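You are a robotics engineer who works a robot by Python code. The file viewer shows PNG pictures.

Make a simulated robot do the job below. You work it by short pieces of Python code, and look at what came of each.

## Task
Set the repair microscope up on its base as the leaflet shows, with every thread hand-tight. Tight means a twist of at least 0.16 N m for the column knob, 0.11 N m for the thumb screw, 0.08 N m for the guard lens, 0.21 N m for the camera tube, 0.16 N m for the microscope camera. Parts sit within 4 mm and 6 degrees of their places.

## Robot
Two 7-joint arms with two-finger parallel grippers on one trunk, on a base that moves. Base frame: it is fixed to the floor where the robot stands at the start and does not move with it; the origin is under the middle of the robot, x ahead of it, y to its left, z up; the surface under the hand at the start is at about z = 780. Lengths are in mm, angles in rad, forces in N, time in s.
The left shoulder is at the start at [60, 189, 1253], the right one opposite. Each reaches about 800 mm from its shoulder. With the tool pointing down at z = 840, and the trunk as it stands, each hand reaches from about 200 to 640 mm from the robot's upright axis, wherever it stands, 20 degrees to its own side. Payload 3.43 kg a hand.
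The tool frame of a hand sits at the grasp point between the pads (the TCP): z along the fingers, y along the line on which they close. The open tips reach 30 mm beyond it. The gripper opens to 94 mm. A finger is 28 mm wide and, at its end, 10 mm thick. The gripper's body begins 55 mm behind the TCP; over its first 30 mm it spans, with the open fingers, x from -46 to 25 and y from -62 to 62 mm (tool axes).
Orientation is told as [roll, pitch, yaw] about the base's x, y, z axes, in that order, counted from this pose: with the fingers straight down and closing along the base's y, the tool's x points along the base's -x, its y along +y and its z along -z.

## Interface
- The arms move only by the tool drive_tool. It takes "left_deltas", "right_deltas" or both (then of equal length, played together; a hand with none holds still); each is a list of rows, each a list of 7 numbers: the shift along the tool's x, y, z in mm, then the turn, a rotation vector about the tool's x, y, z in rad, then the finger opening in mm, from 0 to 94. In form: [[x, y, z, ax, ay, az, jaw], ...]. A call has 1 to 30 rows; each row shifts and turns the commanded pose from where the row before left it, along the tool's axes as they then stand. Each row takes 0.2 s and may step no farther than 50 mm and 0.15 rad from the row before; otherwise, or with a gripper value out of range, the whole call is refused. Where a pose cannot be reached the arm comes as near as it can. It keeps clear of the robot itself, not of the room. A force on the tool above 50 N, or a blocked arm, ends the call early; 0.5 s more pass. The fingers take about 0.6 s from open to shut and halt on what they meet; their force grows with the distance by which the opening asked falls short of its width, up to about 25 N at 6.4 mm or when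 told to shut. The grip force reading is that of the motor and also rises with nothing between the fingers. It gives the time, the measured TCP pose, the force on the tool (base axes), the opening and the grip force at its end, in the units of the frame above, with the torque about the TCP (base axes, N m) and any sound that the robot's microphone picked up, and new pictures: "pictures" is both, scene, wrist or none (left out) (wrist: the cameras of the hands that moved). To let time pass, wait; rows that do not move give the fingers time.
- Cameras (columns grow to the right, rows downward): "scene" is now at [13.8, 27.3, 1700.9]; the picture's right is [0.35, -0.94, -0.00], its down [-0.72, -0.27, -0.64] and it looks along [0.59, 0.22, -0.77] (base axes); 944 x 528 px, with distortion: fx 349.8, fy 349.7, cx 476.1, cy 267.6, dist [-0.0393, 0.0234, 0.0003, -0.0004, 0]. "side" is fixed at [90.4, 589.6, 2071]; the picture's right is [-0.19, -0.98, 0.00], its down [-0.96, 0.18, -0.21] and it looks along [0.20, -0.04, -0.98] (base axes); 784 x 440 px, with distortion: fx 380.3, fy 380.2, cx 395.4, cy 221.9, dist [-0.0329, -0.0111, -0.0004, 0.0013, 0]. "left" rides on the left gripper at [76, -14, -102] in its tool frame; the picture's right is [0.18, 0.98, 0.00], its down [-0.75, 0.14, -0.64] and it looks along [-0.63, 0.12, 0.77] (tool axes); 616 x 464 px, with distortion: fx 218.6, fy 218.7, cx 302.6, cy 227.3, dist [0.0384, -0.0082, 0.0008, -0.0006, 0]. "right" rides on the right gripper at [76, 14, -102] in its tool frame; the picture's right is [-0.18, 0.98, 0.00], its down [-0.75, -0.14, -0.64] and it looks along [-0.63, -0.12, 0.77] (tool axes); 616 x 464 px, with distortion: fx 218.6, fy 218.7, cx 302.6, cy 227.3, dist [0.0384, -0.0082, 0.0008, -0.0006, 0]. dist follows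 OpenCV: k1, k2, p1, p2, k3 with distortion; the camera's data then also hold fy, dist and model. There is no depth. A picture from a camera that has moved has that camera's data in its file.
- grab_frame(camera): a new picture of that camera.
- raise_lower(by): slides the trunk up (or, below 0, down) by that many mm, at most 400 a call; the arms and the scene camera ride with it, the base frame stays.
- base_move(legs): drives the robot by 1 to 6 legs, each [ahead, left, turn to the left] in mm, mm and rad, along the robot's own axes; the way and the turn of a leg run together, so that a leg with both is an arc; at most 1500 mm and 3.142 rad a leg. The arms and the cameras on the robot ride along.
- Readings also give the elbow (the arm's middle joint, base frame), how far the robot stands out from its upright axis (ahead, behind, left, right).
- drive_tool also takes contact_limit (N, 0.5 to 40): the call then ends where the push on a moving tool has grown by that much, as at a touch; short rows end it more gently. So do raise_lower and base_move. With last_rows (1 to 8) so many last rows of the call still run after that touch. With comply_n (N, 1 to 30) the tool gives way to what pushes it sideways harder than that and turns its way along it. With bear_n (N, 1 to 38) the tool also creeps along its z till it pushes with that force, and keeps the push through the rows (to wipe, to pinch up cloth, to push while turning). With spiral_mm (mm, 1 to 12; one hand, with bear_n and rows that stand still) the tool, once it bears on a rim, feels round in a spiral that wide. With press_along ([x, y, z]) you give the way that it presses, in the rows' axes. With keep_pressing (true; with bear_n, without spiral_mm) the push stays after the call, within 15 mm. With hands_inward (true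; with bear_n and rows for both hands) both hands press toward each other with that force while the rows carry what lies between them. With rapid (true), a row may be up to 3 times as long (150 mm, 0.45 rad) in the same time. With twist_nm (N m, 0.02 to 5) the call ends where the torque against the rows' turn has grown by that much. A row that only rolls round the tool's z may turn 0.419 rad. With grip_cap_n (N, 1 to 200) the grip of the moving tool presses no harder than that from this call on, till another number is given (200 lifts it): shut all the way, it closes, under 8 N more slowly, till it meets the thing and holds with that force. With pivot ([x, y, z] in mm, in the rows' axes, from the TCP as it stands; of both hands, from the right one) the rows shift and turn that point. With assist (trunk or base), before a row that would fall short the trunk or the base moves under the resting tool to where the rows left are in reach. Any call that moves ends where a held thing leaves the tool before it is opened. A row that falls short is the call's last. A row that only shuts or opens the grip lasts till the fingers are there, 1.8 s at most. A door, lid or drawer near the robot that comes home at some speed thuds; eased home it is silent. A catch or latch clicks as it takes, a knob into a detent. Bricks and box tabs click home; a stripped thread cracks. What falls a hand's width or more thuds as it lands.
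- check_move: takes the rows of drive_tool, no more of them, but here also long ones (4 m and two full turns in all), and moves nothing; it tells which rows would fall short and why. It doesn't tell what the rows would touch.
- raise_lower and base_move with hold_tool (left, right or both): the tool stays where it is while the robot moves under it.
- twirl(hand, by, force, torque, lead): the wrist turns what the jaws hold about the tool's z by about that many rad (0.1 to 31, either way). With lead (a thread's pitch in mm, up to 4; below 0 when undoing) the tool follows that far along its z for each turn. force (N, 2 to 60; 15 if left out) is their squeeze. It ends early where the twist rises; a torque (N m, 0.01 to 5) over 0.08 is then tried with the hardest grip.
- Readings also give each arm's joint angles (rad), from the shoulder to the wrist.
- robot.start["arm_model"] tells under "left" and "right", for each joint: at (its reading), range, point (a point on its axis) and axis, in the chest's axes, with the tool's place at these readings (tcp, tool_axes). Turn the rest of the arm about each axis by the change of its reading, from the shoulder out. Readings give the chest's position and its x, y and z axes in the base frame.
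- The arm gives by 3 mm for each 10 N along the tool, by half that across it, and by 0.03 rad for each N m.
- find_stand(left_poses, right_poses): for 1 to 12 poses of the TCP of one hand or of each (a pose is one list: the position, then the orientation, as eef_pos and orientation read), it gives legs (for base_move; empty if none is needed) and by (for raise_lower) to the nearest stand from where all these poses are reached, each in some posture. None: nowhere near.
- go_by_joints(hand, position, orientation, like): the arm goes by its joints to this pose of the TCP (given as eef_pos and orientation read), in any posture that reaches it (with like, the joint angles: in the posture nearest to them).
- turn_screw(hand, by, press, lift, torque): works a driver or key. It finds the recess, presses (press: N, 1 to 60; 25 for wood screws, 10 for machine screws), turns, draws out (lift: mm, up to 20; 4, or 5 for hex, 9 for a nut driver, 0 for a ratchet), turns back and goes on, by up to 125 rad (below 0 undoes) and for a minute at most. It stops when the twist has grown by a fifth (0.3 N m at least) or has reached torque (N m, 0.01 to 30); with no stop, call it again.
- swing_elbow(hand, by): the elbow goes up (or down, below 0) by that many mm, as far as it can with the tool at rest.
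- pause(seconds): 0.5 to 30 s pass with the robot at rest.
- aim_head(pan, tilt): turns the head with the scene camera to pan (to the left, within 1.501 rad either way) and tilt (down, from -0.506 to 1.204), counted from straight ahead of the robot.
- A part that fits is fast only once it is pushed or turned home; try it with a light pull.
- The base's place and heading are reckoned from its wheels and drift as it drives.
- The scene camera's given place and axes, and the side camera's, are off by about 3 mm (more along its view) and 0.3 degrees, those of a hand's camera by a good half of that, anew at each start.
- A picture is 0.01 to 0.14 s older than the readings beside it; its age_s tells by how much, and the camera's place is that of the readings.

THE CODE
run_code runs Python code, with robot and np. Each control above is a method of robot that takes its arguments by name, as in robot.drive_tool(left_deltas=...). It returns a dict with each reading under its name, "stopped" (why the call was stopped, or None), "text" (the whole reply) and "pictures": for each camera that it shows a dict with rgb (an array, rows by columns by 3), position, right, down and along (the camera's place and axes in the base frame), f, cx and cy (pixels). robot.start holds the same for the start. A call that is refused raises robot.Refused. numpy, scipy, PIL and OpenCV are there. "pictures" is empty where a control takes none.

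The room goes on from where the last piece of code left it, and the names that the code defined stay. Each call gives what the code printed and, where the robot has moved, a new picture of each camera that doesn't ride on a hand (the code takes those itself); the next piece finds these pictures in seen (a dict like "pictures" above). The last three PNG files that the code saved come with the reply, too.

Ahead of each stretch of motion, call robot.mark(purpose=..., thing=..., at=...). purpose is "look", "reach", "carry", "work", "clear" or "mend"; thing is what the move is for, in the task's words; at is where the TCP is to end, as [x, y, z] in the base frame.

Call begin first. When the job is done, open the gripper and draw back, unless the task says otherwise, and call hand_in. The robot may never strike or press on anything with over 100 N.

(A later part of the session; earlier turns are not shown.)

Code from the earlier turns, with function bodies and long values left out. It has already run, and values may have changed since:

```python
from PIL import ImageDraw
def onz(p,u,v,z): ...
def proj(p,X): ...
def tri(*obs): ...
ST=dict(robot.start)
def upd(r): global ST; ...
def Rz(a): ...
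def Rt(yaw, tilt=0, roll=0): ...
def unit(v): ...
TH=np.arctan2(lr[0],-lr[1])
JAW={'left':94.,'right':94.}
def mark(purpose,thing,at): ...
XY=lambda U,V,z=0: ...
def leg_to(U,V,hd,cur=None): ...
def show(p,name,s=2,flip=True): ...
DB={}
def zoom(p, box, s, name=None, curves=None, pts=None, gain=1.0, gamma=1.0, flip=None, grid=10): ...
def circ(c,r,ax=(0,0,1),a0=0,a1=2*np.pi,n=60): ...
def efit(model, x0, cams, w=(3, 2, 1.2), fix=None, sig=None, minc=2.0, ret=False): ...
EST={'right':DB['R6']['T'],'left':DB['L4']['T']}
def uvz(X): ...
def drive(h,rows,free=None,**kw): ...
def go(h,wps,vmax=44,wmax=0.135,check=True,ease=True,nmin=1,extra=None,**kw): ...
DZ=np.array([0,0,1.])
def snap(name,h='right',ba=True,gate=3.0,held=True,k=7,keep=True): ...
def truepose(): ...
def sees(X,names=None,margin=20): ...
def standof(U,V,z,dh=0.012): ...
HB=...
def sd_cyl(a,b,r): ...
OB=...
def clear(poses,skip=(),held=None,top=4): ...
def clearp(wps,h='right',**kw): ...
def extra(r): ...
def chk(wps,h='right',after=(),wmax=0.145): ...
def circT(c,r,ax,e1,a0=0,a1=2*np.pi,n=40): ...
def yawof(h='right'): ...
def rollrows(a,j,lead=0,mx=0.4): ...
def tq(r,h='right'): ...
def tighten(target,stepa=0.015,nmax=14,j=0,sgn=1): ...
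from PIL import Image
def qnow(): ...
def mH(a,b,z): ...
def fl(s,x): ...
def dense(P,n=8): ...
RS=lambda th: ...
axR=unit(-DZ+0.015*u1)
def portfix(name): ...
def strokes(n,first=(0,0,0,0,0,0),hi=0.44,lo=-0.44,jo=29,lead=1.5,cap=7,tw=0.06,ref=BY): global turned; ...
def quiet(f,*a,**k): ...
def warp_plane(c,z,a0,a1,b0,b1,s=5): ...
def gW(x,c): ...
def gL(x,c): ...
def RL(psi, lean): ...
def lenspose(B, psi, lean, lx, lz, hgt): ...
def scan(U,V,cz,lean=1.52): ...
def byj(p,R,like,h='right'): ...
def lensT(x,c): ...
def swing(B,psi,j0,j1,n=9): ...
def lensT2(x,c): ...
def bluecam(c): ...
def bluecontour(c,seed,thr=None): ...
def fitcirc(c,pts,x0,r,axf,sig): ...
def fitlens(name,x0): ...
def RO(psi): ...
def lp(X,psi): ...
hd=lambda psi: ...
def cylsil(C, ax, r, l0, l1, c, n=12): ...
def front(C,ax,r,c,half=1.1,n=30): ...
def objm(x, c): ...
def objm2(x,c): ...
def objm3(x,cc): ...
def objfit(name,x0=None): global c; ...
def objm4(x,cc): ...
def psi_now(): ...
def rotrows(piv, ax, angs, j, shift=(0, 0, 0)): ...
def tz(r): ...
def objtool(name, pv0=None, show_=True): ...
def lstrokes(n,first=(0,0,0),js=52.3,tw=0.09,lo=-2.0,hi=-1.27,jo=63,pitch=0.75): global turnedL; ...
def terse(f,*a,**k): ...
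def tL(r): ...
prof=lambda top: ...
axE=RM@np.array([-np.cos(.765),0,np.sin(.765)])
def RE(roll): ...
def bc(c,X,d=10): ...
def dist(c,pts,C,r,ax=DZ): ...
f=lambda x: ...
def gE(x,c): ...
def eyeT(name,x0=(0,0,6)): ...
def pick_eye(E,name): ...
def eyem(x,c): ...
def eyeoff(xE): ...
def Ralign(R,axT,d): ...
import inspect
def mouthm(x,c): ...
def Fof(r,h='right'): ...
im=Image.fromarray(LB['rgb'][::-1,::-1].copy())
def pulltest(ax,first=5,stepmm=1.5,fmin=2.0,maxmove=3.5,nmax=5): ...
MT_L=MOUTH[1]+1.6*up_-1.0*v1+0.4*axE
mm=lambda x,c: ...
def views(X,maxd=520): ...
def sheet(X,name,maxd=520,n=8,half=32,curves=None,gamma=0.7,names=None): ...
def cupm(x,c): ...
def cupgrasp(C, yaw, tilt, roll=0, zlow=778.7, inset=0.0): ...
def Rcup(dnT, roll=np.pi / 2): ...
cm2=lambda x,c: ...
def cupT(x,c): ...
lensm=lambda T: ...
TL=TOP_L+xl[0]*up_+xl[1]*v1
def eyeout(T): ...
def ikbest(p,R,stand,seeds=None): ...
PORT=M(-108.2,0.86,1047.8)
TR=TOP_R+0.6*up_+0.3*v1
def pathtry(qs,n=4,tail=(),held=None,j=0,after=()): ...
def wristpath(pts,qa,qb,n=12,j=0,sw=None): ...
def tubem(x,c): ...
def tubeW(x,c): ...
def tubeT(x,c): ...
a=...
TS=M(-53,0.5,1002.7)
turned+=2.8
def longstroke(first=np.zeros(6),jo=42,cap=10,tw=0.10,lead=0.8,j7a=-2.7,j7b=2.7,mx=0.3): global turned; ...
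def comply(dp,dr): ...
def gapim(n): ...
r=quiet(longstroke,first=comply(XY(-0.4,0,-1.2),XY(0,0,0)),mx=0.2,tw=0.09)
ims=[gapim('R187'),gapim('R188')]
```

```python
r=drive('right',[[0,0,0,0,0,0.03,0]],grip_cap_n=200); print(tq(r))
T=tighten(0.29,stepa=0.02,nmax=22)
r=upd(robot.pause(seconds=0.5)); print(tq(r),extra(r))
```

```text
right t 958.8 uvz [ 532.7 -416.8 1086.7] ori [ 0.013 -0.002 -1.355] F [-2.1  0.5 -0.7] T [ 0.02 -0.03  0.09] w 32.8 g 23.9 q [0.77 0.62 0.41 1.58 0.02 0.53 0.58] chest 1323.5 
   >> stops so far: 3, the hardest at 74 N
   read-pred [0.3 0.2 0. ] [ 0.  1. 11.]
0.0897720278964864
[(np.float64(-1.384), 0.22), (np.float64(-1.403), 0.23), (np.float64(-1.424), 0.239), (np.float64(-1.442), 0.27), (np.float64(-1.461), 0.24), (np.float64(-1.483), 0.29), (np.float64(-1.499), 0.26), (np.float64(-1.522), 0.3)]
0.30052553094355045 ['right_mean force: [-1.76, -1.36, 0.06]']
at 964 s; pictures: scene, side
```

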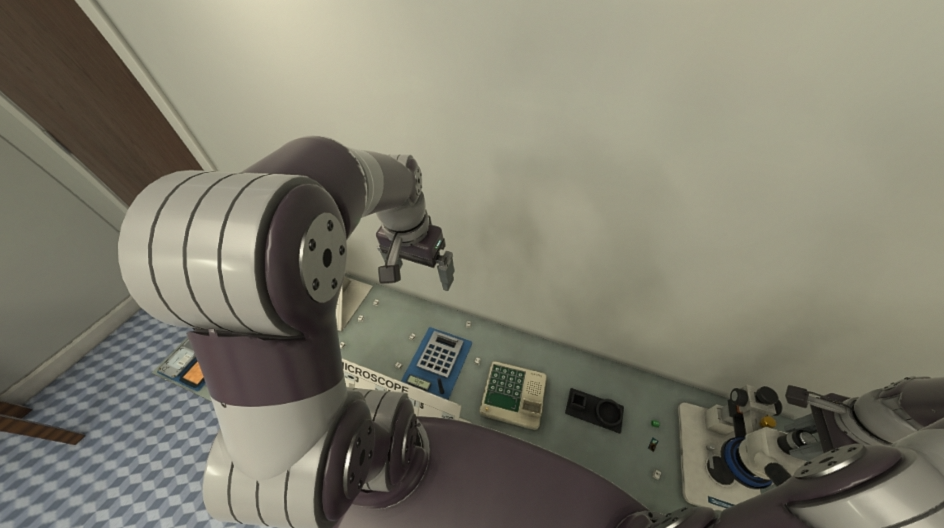

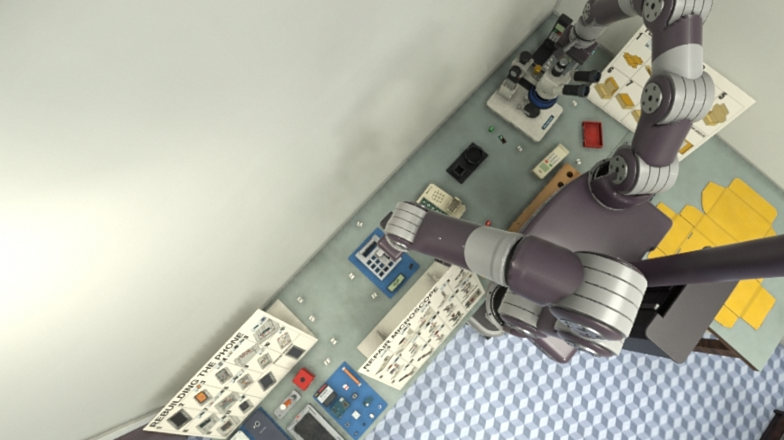

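```python
c=snap('R189',gate=5,k=8,keep=False); show(DB['R189'],'a.png',2.5)
t,R=EST['right']
cur=[circT(TL+10.5*axE,18.5,axE,DZ),circT(TL-6.3*axE,18.5,axE,DZ),circT(TR+10.5*axE,18.5,axE,DZ),circ(TS,10.6),circT(MT_L,15.9,axE,DZ)]
zoom(c,(130,40,480,260),4,'a.png',curves=cur,gamma=0.7,grid=50)
CAM=XY(480,797,820); print(sees(CAM))
for nm in ('L0','L3','L4','L5','L6','LA','LB'):
    p=DB[nm]['c'] if nm in DB and 'c' in DB[nm] else globals().get(nm)
    if p is not None: print(nm,np.round(proj(p,CAM)),np.round(np.linalg.norm(p['position']-CAM)))
```

```text
R189 {'R112': 0, 'R113': 0, 'R114': 0, 'R16': 1, 'R121': 0, 'R57': 1, 'R107': 6, 'R48': 2}
BA 61 pics 3532 pts med px 0.17 mount [ 71.991  13.017 -98.998] [ 0.457 -2.411 -2.336] drift {7: array([ 8.591,  3.672, 12.489])}
   R189 inl 6 true-read [ 0.3  0.2 -0.  -1.   0.7  0. ]
   est [ 534.69 -416.2  1087.13] [ 0.015  0.003 -1.51 ]
[(351, 'R41', 101, 220), (704, 'L4', 511, 134), (722, 'L6', 526, 105), (723, 'L5', 526, 107)]
L0 [1508. -441.] 990.0
L3 [1137. -325.] 910.0
L4 [512. 135.] 704.0
L5 [526. 107.] 723.0
L6 [526. 106.] 722.0
LA [500. 173.] 573.0
LB [486. 239.] 568.0
at 964 s; pictures: a.png
```

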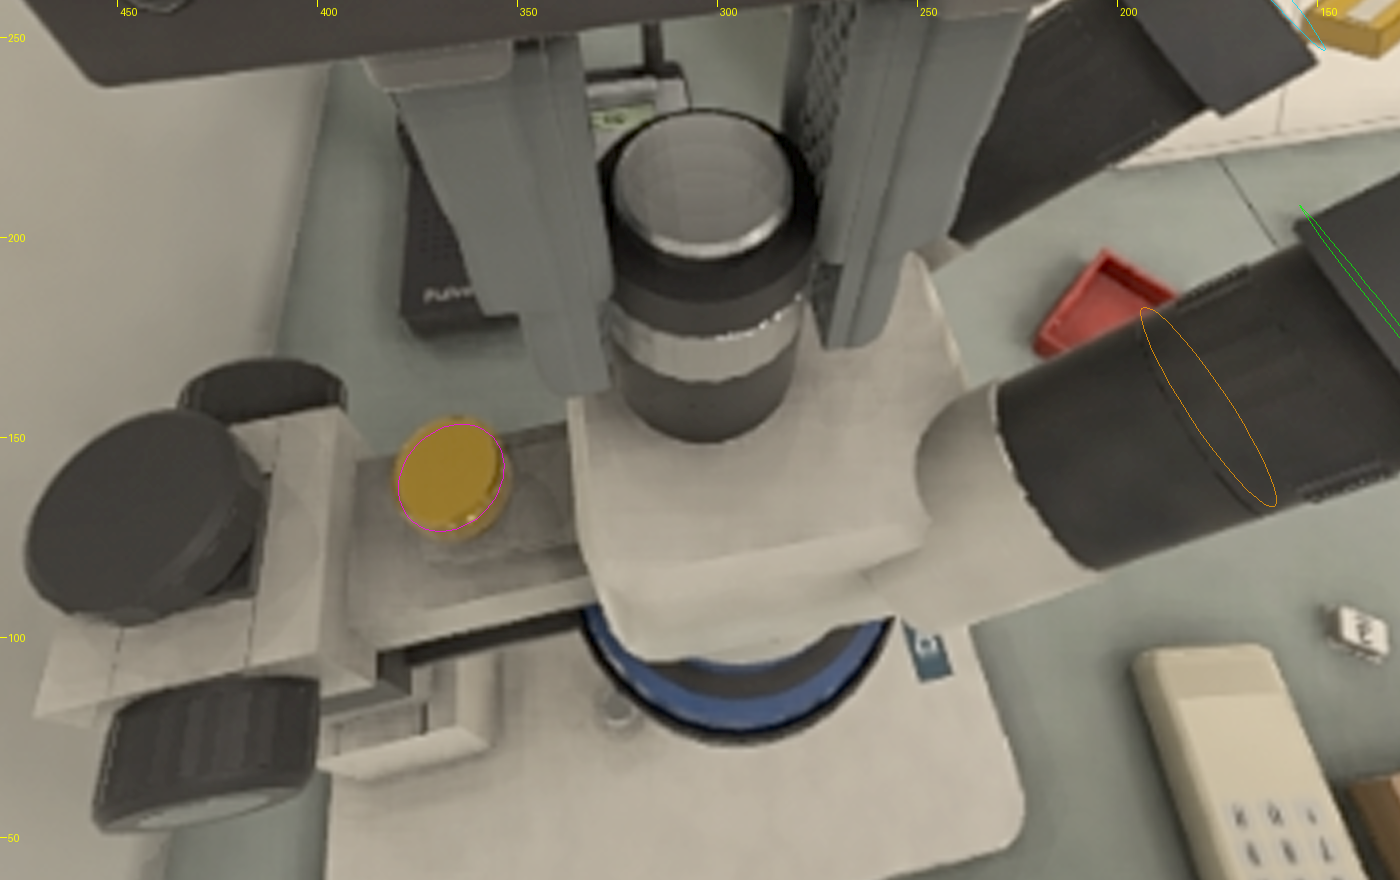

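```python
T=tighten(0.33,stepa=0.02,nmax=2)
sd=robot.grab_frame(camera='side'); sd=sd['pictures']['side'] if 'pictures' in sd else sd
ims=[]
for nm,p in (('R41',DB['R41']['c']),('L4',DB['L4']['c']),('L6',DB['L6']['c'])):
    uv=proj(p,CAM); h=45 if nm=='R41' else 36
    ims.append(np.array(zoom(p,(uv[0]-h,uv[1]-h,uv[0]+h,uv[1]+h),480/(2*h),None,gamma=0.8,grid=20).resize((480,480))))
Image.fromarray(np.hstack(ims)).save('a.png')
print(sd.keys())
Image.fromarray(sd['rgb']).crop((190,290,420,440)).resize((1380,900),Image.BICUBIC).save('b.png')
show(DB['R41'],'c.png',2)
```

```text
[(np.float64(-1.542), 0.33)]
dict_keys(['position', 'right', 'down', 'along', 'f', 'cx', 'cy', 'fy', 'dist', 'model', 'age_s', 'rgb'])
at 964 s; pictures: scene, side, a.png, b.png, c.png
```

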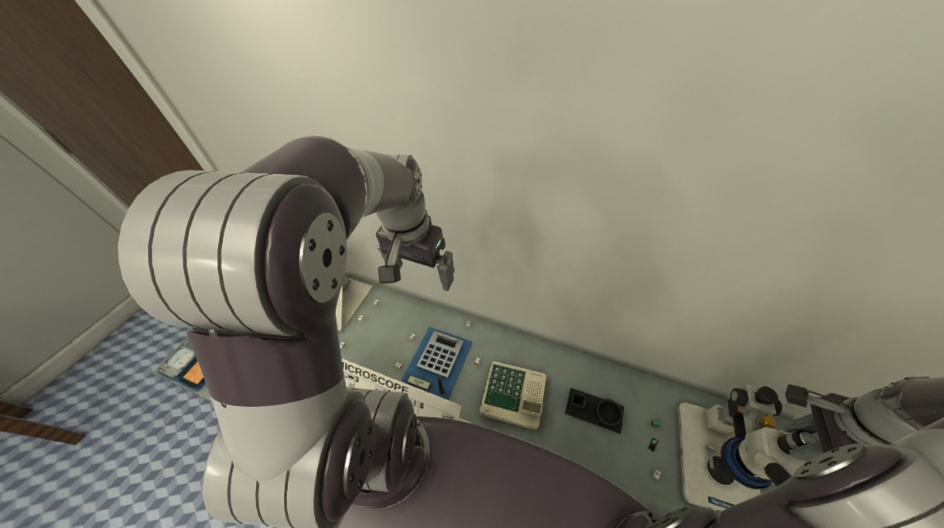

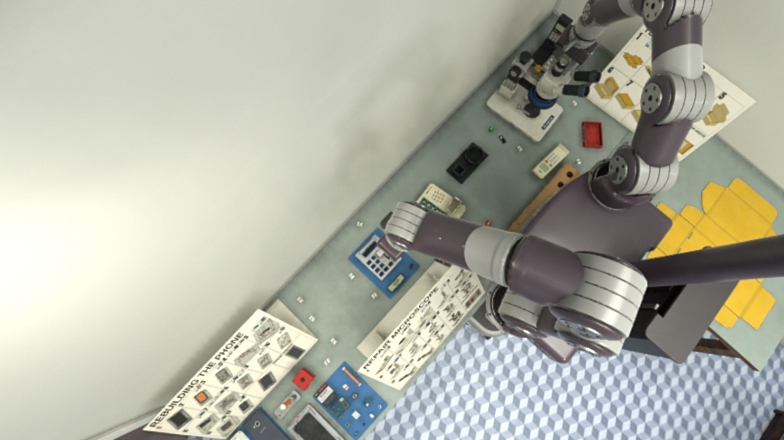

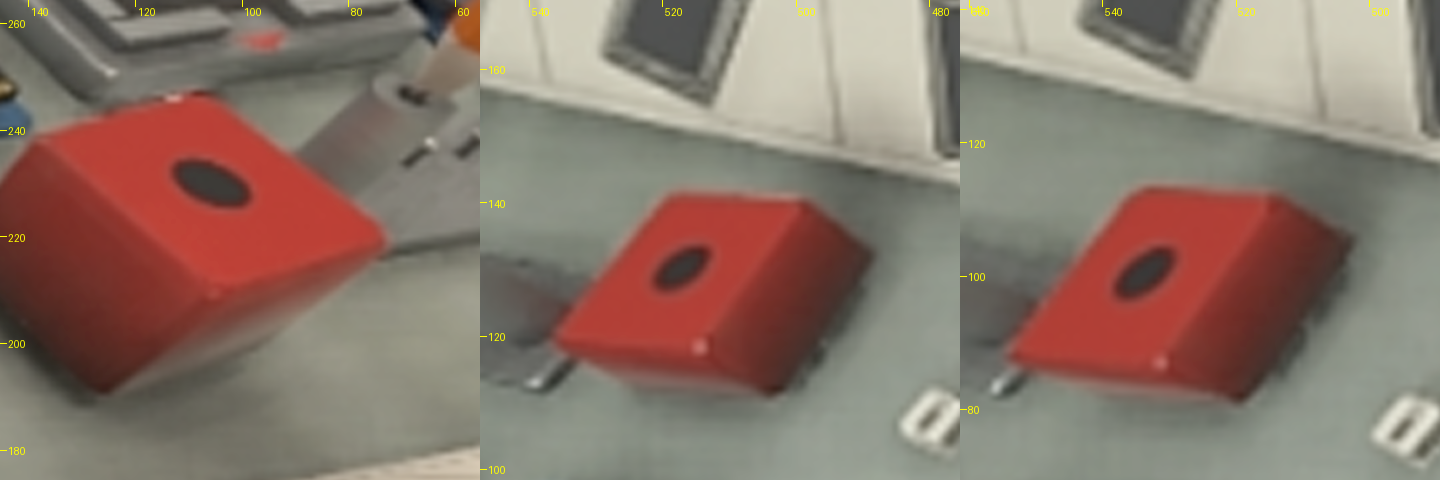

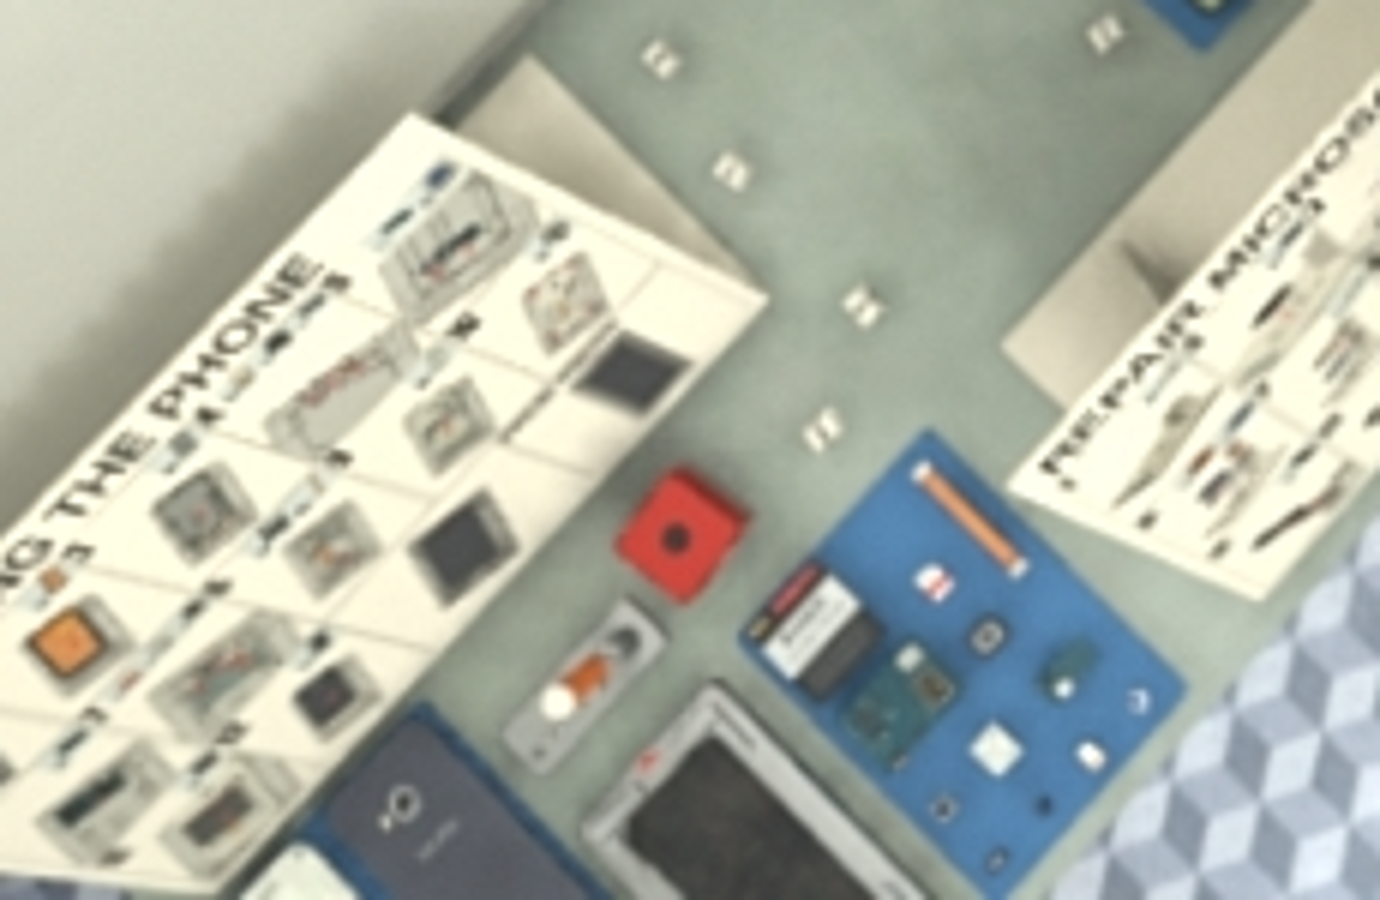

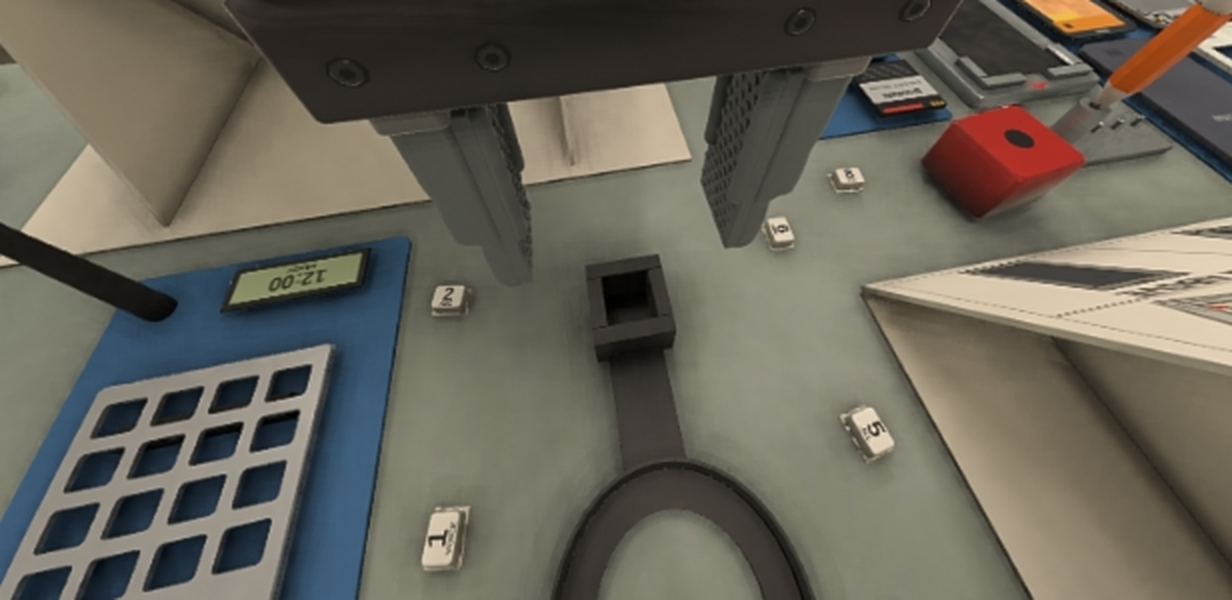

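```python
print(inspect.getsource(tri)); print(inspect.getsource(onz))
c41=DB['R41']['c']; cL4=DB['L4']['c']; cL6=DB['L6']['c']
def px41(x,y): return (615.5-x/2+.25-.25,299.5-y/2)
def pxS(x,y): return (190+x/6-.5,290+y/6-.5)
dot=tri([(c41,*px41(1019,139)),(sd,*pxS(676,539)),(cL4,517.3,130.3),(cL6,533.8,100.3)]); print(dot, uvz(dot if not isinstance(dot,tuple) else dot[0]))
im=Image.fromarray(c41['rgb'][::-1,::-1].copy()); a=im.crop((440,130,616,330)).resize((880,1000),Image.BICUBIC); a.save('a.png')
zoom(cL4,(470,80,616,220),6,'b.png',grid=20)
```

```text
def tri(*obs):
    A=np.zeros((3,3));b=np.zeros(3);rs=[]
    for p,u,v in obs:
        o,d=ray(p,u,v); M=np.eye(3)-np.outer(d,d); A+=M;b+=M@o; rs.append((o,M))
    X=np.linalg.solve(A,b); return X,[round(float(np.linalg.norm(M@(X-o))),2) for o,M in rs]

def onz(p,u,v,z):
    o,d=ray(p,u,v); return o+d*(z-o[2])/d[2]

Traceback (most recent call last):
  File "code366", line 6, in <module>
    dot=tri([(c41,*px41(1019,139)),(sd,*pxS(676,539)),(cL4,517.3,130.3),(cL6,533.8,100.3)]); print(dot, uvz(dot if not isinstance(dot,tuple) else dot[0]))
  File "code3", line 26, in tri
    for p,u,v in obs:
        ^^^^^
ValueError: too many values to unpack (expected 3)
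at 964 s; pictures: none, as the robot has not moved
```

```python
dot,e=tri((c41,*px41(1019,139)),(sd,*pxS(676,539)),(cL4,517.3,130.3),(cL6,533.8,100.3)); print(uvz(dot),e)
dot2,e=tri((c41,*px41(1019,139)),(cL4,517.3,130.3),(cL6,533.8,100.3)); print(uvz(dot2),e)
for q in [(951,124),(1027,104),(1086,160),(1011,183)]: print(np.round(uvz(onz(c41,*px41(*q),dot2[2])),1))
print('sd top',[ (z,np.round(uvz(onz(sd,*pxS(557,702),z)))) for z in (860,890,920)])
print('sd base',np.round(uvz(onz(c41,*px41(1092,106),805))))
for q in [(768,298),(215,890)]: print('leaf low',np.round(uvz(onz(sd,*pxS(*q),779))))
print('leaf top',[(z,np.round(uvz(onz(sd,*pxS(412,113),z)))) for z in (1000,1046)])
im=Image.fromarray(c41['rgb'][::-1,::-1].copy()); a=im.crop((440,130,616,330)).resize((880,1000),Image.BICUBIC); a.save('a.png')
zoom(cL4,(470,80,616,220),6,'b.png',grid=20)
```

```text
[470.918 790.661 830.219] [1.29, 5.93, 3.12, 4.06]
[468.578 797.599 824.421] [0.54, 0.82, 1.22]
[450.6 766.5 824.4]
[443.9 822.9 824.4]
[489.2 820.8 824.4]
[495.8 769.3 824.4]
sd top [(860, array([464., 875., 860.])), (890, array([463., 864., 890.])), (920, array([462., 853., 920.]))]
sd base [439. 891. 805.]
leaf low [531. 681. 779.]
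leaf low [ 531. 1098.  779.]
leaf top [(1000, array([ 691.,  690., 1000.])), (1046, array([ 679.,  679., 1046.]))]
at 964 s; pictures: a.png, b.png
```

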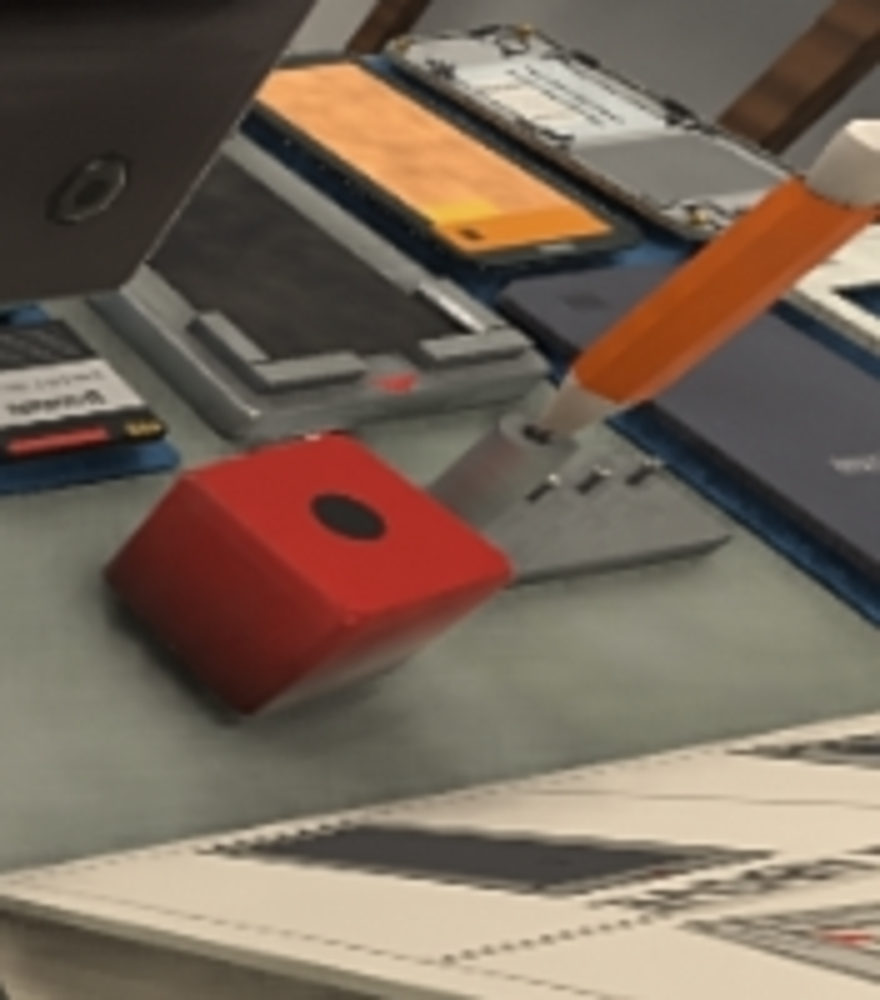

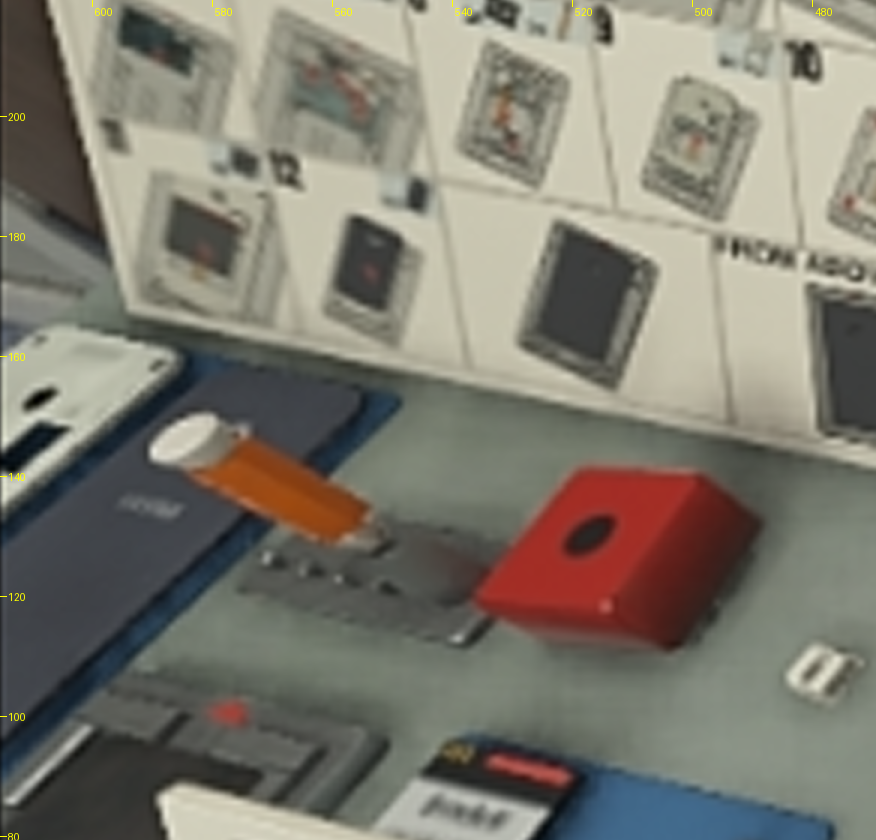

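```python
def pxA(x,y): return (615.5-(440+(x+.5)/5),463.5-(130+(y+.5)/5))
top,e=tri((c41,*pxA(875,128)),(cL4,584.5,147),(sd,*pxS(557,702))); print('sd top',uvz(top),e)
top2,e=tri((c41,*pxA(875,128)),(cL4,584.5,147)); print('sd top',uvz(top2),e)
b,e=tri((c41,*pxA(537,432)),(cL4,553,130)); print('sd base',uvz(b),e)
def boxedges(C,yaw,w,l,h,c=None,ins=4,n=12,which='vis',Rb=None):
    B=Rz(yaw) if Rb is None else Rb; out=[]
    S=[np.array(s) for s in ((1,0),(0,1),(-1,0),(0,-1))]; hw=np.array([w,l])/2
    vis=[np.dot(B@np.r_[s,0],c['position']-(C+B@np.r_[s*hw,0]))>0 for s in S]
    for i,s in enumerate(S):
        tt=S[(i+1)%4]; m=s*hw; ext=tt*(hw-ins)
        out.append(np.linspace(C+B@np.r_[m-ext,0],C+B@np.r_[m+ext,0],n))
        if vis[i]: out.append(np.linspace(C+B@np.r_[m-ext,-h],C+B@np.r_[m+ext,-h],n))
        if vis[i]!=vis[(i+1)%4]:
            k=(s+tt)*(hw-0.6); out.append(np.linspace(C+B@np.r_[k,-ins],C+B@np.r_[k,-h+ins],n))
    return out
x0b=[*dot2,TH+0.12,48,48,46]
def cubem(x,c):
    if 'vis0' not in c: pass
    return boxedges(np.array(x[:3]),x[3],x[4],x[5],x[6],c)+[circ(np.array(x[:3]),6.5,n=20)]
xq=efit(cubem,x0b,[c41,cL4,cL6],w=(3,2,1.2)); print(uvz(xq[:3]),xq[3]-TH)
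ims=[]
for nm,p in (('R41',c41),('L4',cL4),('L6',cL6)):
    uv=proj(p,xq[:3]-[0,0,20]); h=45 if nm=='R41' else 36
    ims.append(np.array(zoom(p,(uv[0]-h,uv[1]-h,uv[0]+h,uv[1]+h),480/(2*h),None,gamma=0.8,grid=20,curves=[(cv,1) for cv in cubem(xq,p)]).resize((480,480))))
Image.fromarray(np.hstack(ims)).save('a.png')
```

```text
sd top [456.643 856.192 909.205] [2.95, 3.33, 5.48]
sd top [453.334 858.483 907.759] [1.05, 1.05]
sd base [453.075 863.407 825.717] [1.97, 1.97]
   fit [-98.458 919.369 823.825   0.757  48.212  47.936  47.468] n 289 med 0.31
[468.716 797.018 823.825] 0.11914586119929493
at 964 s; pictures: a.png
```

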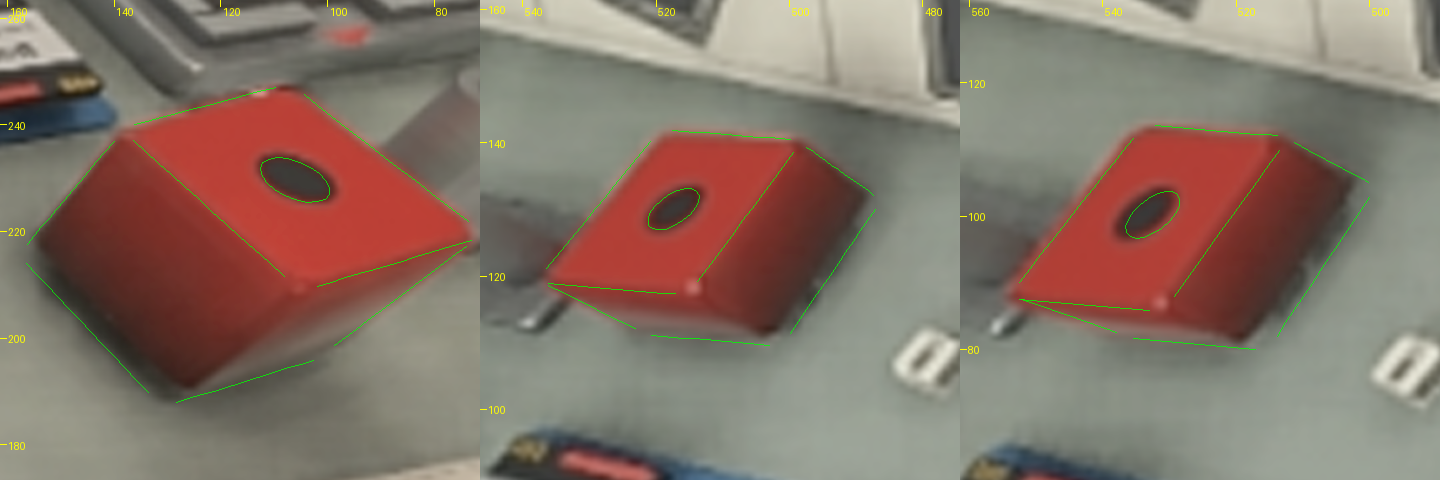

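```python
print(ST['t'],ST['right_width'],ST['stands out'],np.round(uvz(ST['left_eef_pos'])),np.round(uvz(ST['left_elbow'])))
for k,P in HB.items(): print(k,np.round(P.min(0)),np.round(P.max(0)))
sc=robot.grab_frame(camera='scene'); sc=sc['pictures']['scene'] if 'pictures' in sc else sc
for q,z in (((157,371),777),((80,440),0),((0,425),0),((0,405),0),((25,410),0)): print(q,z,np.round(uvz(onz(sc,*q,z))))
for q in ((370,438),(780,438),(600,438)): print('side floor',q,np.round(uvz(onz(sd,*q,0))))
Image.fromarray(sc['rgb']).crop((0,200,400,528)).resize((1200,984),Image.BICUBIC).save('a.png')
Image.fromarray(np.hstack([DB['R182']['c']['rgb'][::-1,::-1],DB['R167']['c']['rgb'][::-1,::-1]])).save('b.png')
```

```text
964.0 32.8 [412.0, 254.0, 322.0, 534.0] [ 505.  326. 1286.] [ 250.  263. 1618.]
housing [ -46.  -50. -105.] [ 25.  50. -55.]
flange [ -40.  -40. -160.] [  40.   40. -105.]
wrist [ -52.  -52. -250.] [  52.   52. -160.]
camera [  25.   -8. -132.] [102.  36. -93.]
(157, 371) 777 [ 225. 1135.  777.]
(80, 440) 0 [ -97. 1974.    0.]
(0, 425) 0 [-164. 2377.   -0.]
(0, 405) 0 [-108. 2487.    0.]
(25, 410) 0 [ -88. 2355.    0.]
side floor (370, 438) [  62. 1001.    0.]
side floor (780, 438) [-1584.  -424.     0.]
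side floor (600, 438) [-803.  219.    0.]
at 964 s; pictures: a.png, b.png
```

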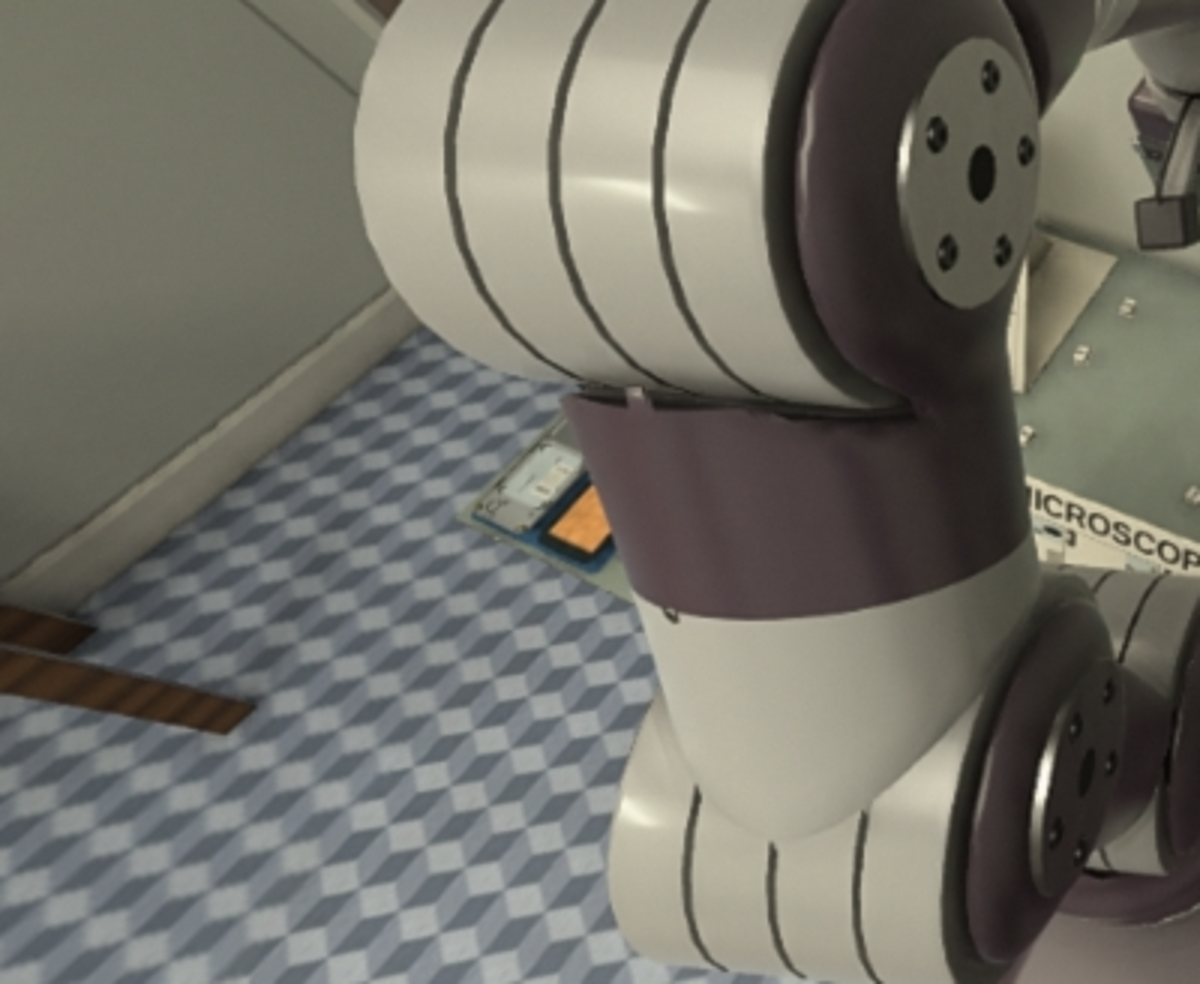

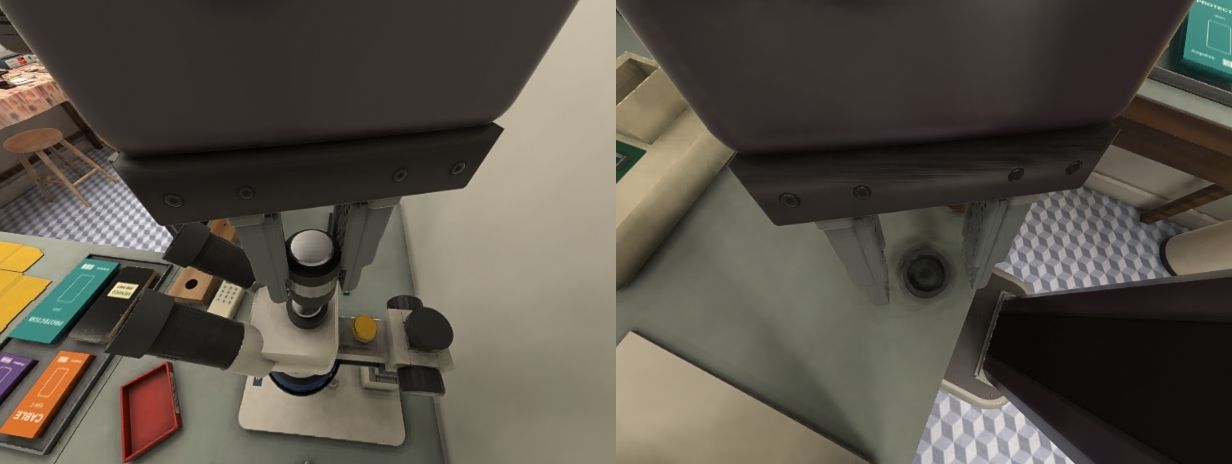

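```python
CUBE=xq[:3].copy(); cyaw=xq[3]
OB['sdriver']=sd_cyl(XY(453,860,777),XY(453,860,910),9)
def plane_sd(P):
    q=np.array([uvz(p) for p in P]); nrm=unit([-269,0,152]); d=(q-[527,0,777])@nrm
    return np.maximum.reduce([d,680-q[:,1],q[:,2]-1050])
OB['phoneleaf']=plane_sd
OB['tubeOn']=sd_cyl(PORT,PORT-41*axR,16.8)
RQ=Rt(cyaw+np.pi/2); GQ=np.r_[CUBE[:2],830.]
for z in (830,900,1130):
    q,e=ikbest(np.r_[GQ[:2],z] if z<1000 else XY(470,680,z),RQ,standof(165,680,1323),[[-.8,.8,.5,1.6,0,0,-.8]]); print(z,np.round(q,2),round(e,1))
clear([(GQ,RQ,62)],top=4)
t,R=EST['right']; w1=t-axR*46
y0=yawof(); y1=cyaw-TH+np.pi/2
PT=XY(470,60,1135)
def Ryaw(s): return Rt(TH+y0+(y1-y0)*s)
wpO=[(w1,R,50),(XY(535,-330,1160),Ryaw(0.25),54),(XY(510,-150,1150),Ryaw(0.6),58),(PT,RQ,62)]
J0=JAW['right']; JAW['right']=50; clearp(wpO,top=4); chk(wpO); JAW['right']=J0
clear([(PT+XY(0,s,0),RQ,62) for s in np.linspace(0,620,20)],top=4)
```

```text
830 [-0.89  1.32  0.48  1.13  0.    0.21 -0.8 ] 0.0
900 [-0.89  1.05  0.56  1.3   0.    0.23 -0.79] 0.0
1130 [-0.64  0.25  0.5   2.    0.    0.4  -1.03] 0.0
   clear: [(('housing', 'sdriver'), 9.5, 0), (('fingers', 'bench'), 19.5, 0), (('fingers', 'phoneleaf'), 23.4, 0), (('flange', 'sdriver'), 29.6, 0)]
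   clear: [(('fingers', 'tubeOn'), 5.7, 0), (('fingers', 'tubeR'), 28.4, 0), (('fingers', 'port'), 28.6, 0), (('fingers', 'tubeL'), 28.9, 0)]
  rows 25 k 1 every row is in reach
   clear: [(('fingers', 'leaflet'), 51.5, 4), (('housing', 'leaflet'), 140.0, 4), (('fingers', 'phoneleaf'), 172.4, 15), (('camera', 'leaflet'), 178.0, 7)]
at 964 s; pictures: scene, side
```

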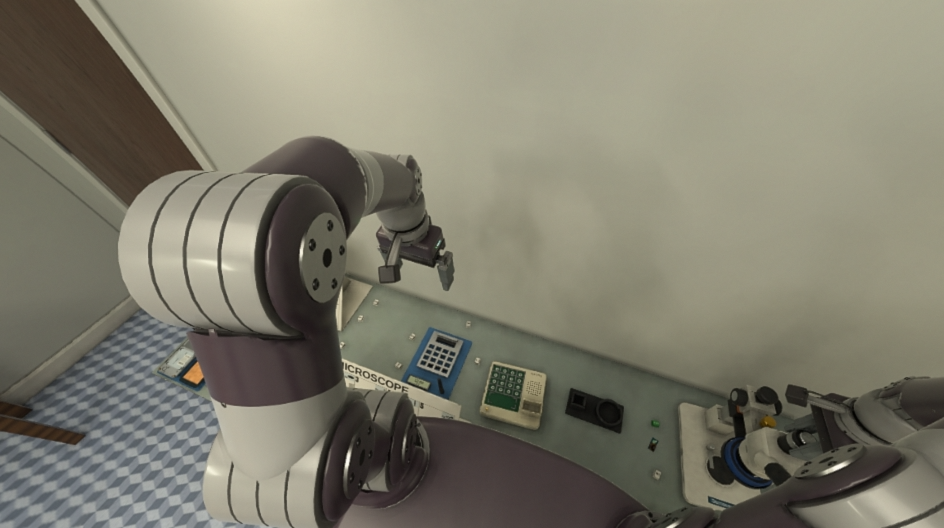

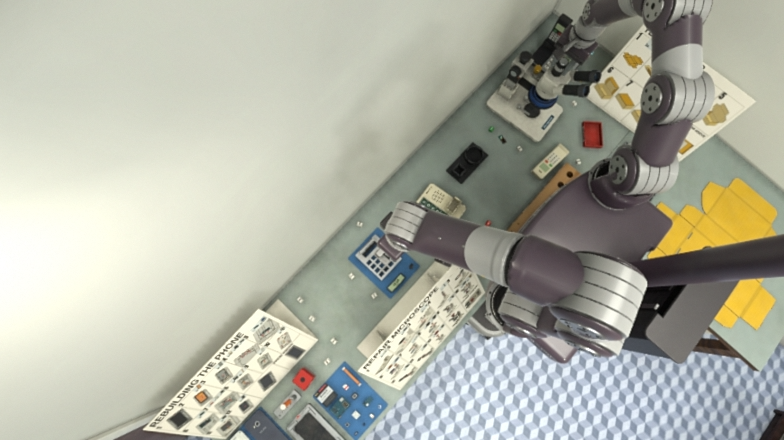

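```python
t,R=EST['right']; w1=t-axR*46
PT=XY(495,60,1135)
mark('clear','camera tube',w1)
r=drive('right',[[0,0,0,0,0,0,50]]); print('twist, open',tq(r))
r=go('right',[(w1,R,52)],vmax=20); print(r['stopped'],extra(r),'twist, free',tq(r))
c=snap('R190',gate=5,k=8); show(DB['R190'],'a.png',2.5)
if not r['stopped']:
    mark('reach','microscope camera',GQ)
    wpO=[(XY(535,-330,1160),Ryaw(0.25),54),(XY(520,-150,1150),Ryaw(0.6),58),(PT,RQ,62)]
    r=go('right',wpO,wmax=0.145); print(r['stopped'],extra(r))
    c=snap('R191',gate=6,k=9); show(DB['R191'],'b.png',2.5)
    print(leg_to(137,680,TH+0.012,cur=truepose()))
```

```text
right t 964.8 uvz [ 534.4 -416.5 1086.8] ori [ 0.014  0.005 -1.536] F [-0.9 -0.3  0. ] T [ 0.01 -0.01  0.  ] w 49.6 g 0.1 q [0.77 0.62 0.4  1.58 0.02 0.54 0.76] chest 1323.9 
   >> stops so far: 3, the hardest at 74 N
   read-pred [ 0.5 -0.3  0.1] [ 2.  0. -6.]
twist, open -7.984276060982758e-05
right t 966.2 uvz [ 534.3 -414.5 1133.5] ori [ 0.014 -0.002 -1.536] F [-0.   0.1 -0.6] T [ 0.02  0.04 -0.01] w 51.9 g 0.1 q [0.77 0.5  0.36 1.62 0.02 0.64 0.77] chest 1315.8 
   >> stops so far: 3, the hardest at 74 N
   read-pred [1.2 1.8 0.8] [-5. -0. -6.]
None [] twist, free -0.01015673172606365
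R190 {'R112': 2, 'R113': 0, 'R114': 0, 'R16': 2, 'R121': 0, 'R136': 1, 'R107': 2, 'R48': 3}
BA 61 pics 3531 pts med px 0.17 mount [ 71.978  13.022 -98.966] [ 0.555 -2.455 -2.391] drift {7: array([8.113, 2.827, 9.693])}
   R190 inl 7 true-read [ 0.3 -0.1  0.  -0.8  0.2  1.6]
   est [ 532.16 -415.73 1133.13] [ 0.016 -0.002 -1.542]
right t 972.2 uvz [ 492.7   59.7 1136.3] ori [ 0.003 -0.001  1.687] F [-0.2 -0.3 -0.2] T [0.01 0.03 0.04] w 61.5 g 0.0 q [-0.61  0.24  0.49  1.93  0.    0.48 -1.07] chest 1317.0 
   >> stops so far: 3, the hardest at 74 N
   read-pred [-2.3 -0.3  1.3] [ 1.  3. -3.]
None []
R191 {'R4': 9, 'R173': 44, 'L3': 14, 'R5': 10, 'R32': 24, 'R40': 9, 'R89': 16, 'R33': 16, 'R6': 11}
BA 62 pics 3566 pts med px 0.17 mount [ 71.994  13.002 -98.987] [ 0.473 -2.419 -2.456] drift {7: array([ 8.523,  3.455, 12.496])}
   R191 inl 53 true-read [ 0.3 -0.3  0.5  1.   0.4 -4.5]
   est [ 492.69   60.09 1136.31] [ 0.002 -0.001  1.694]
[-20.71300281670153, 621.4441517202367, 0.0008051177740341364]
at 972 s; pictures: scene, side, a.png, b.png
```

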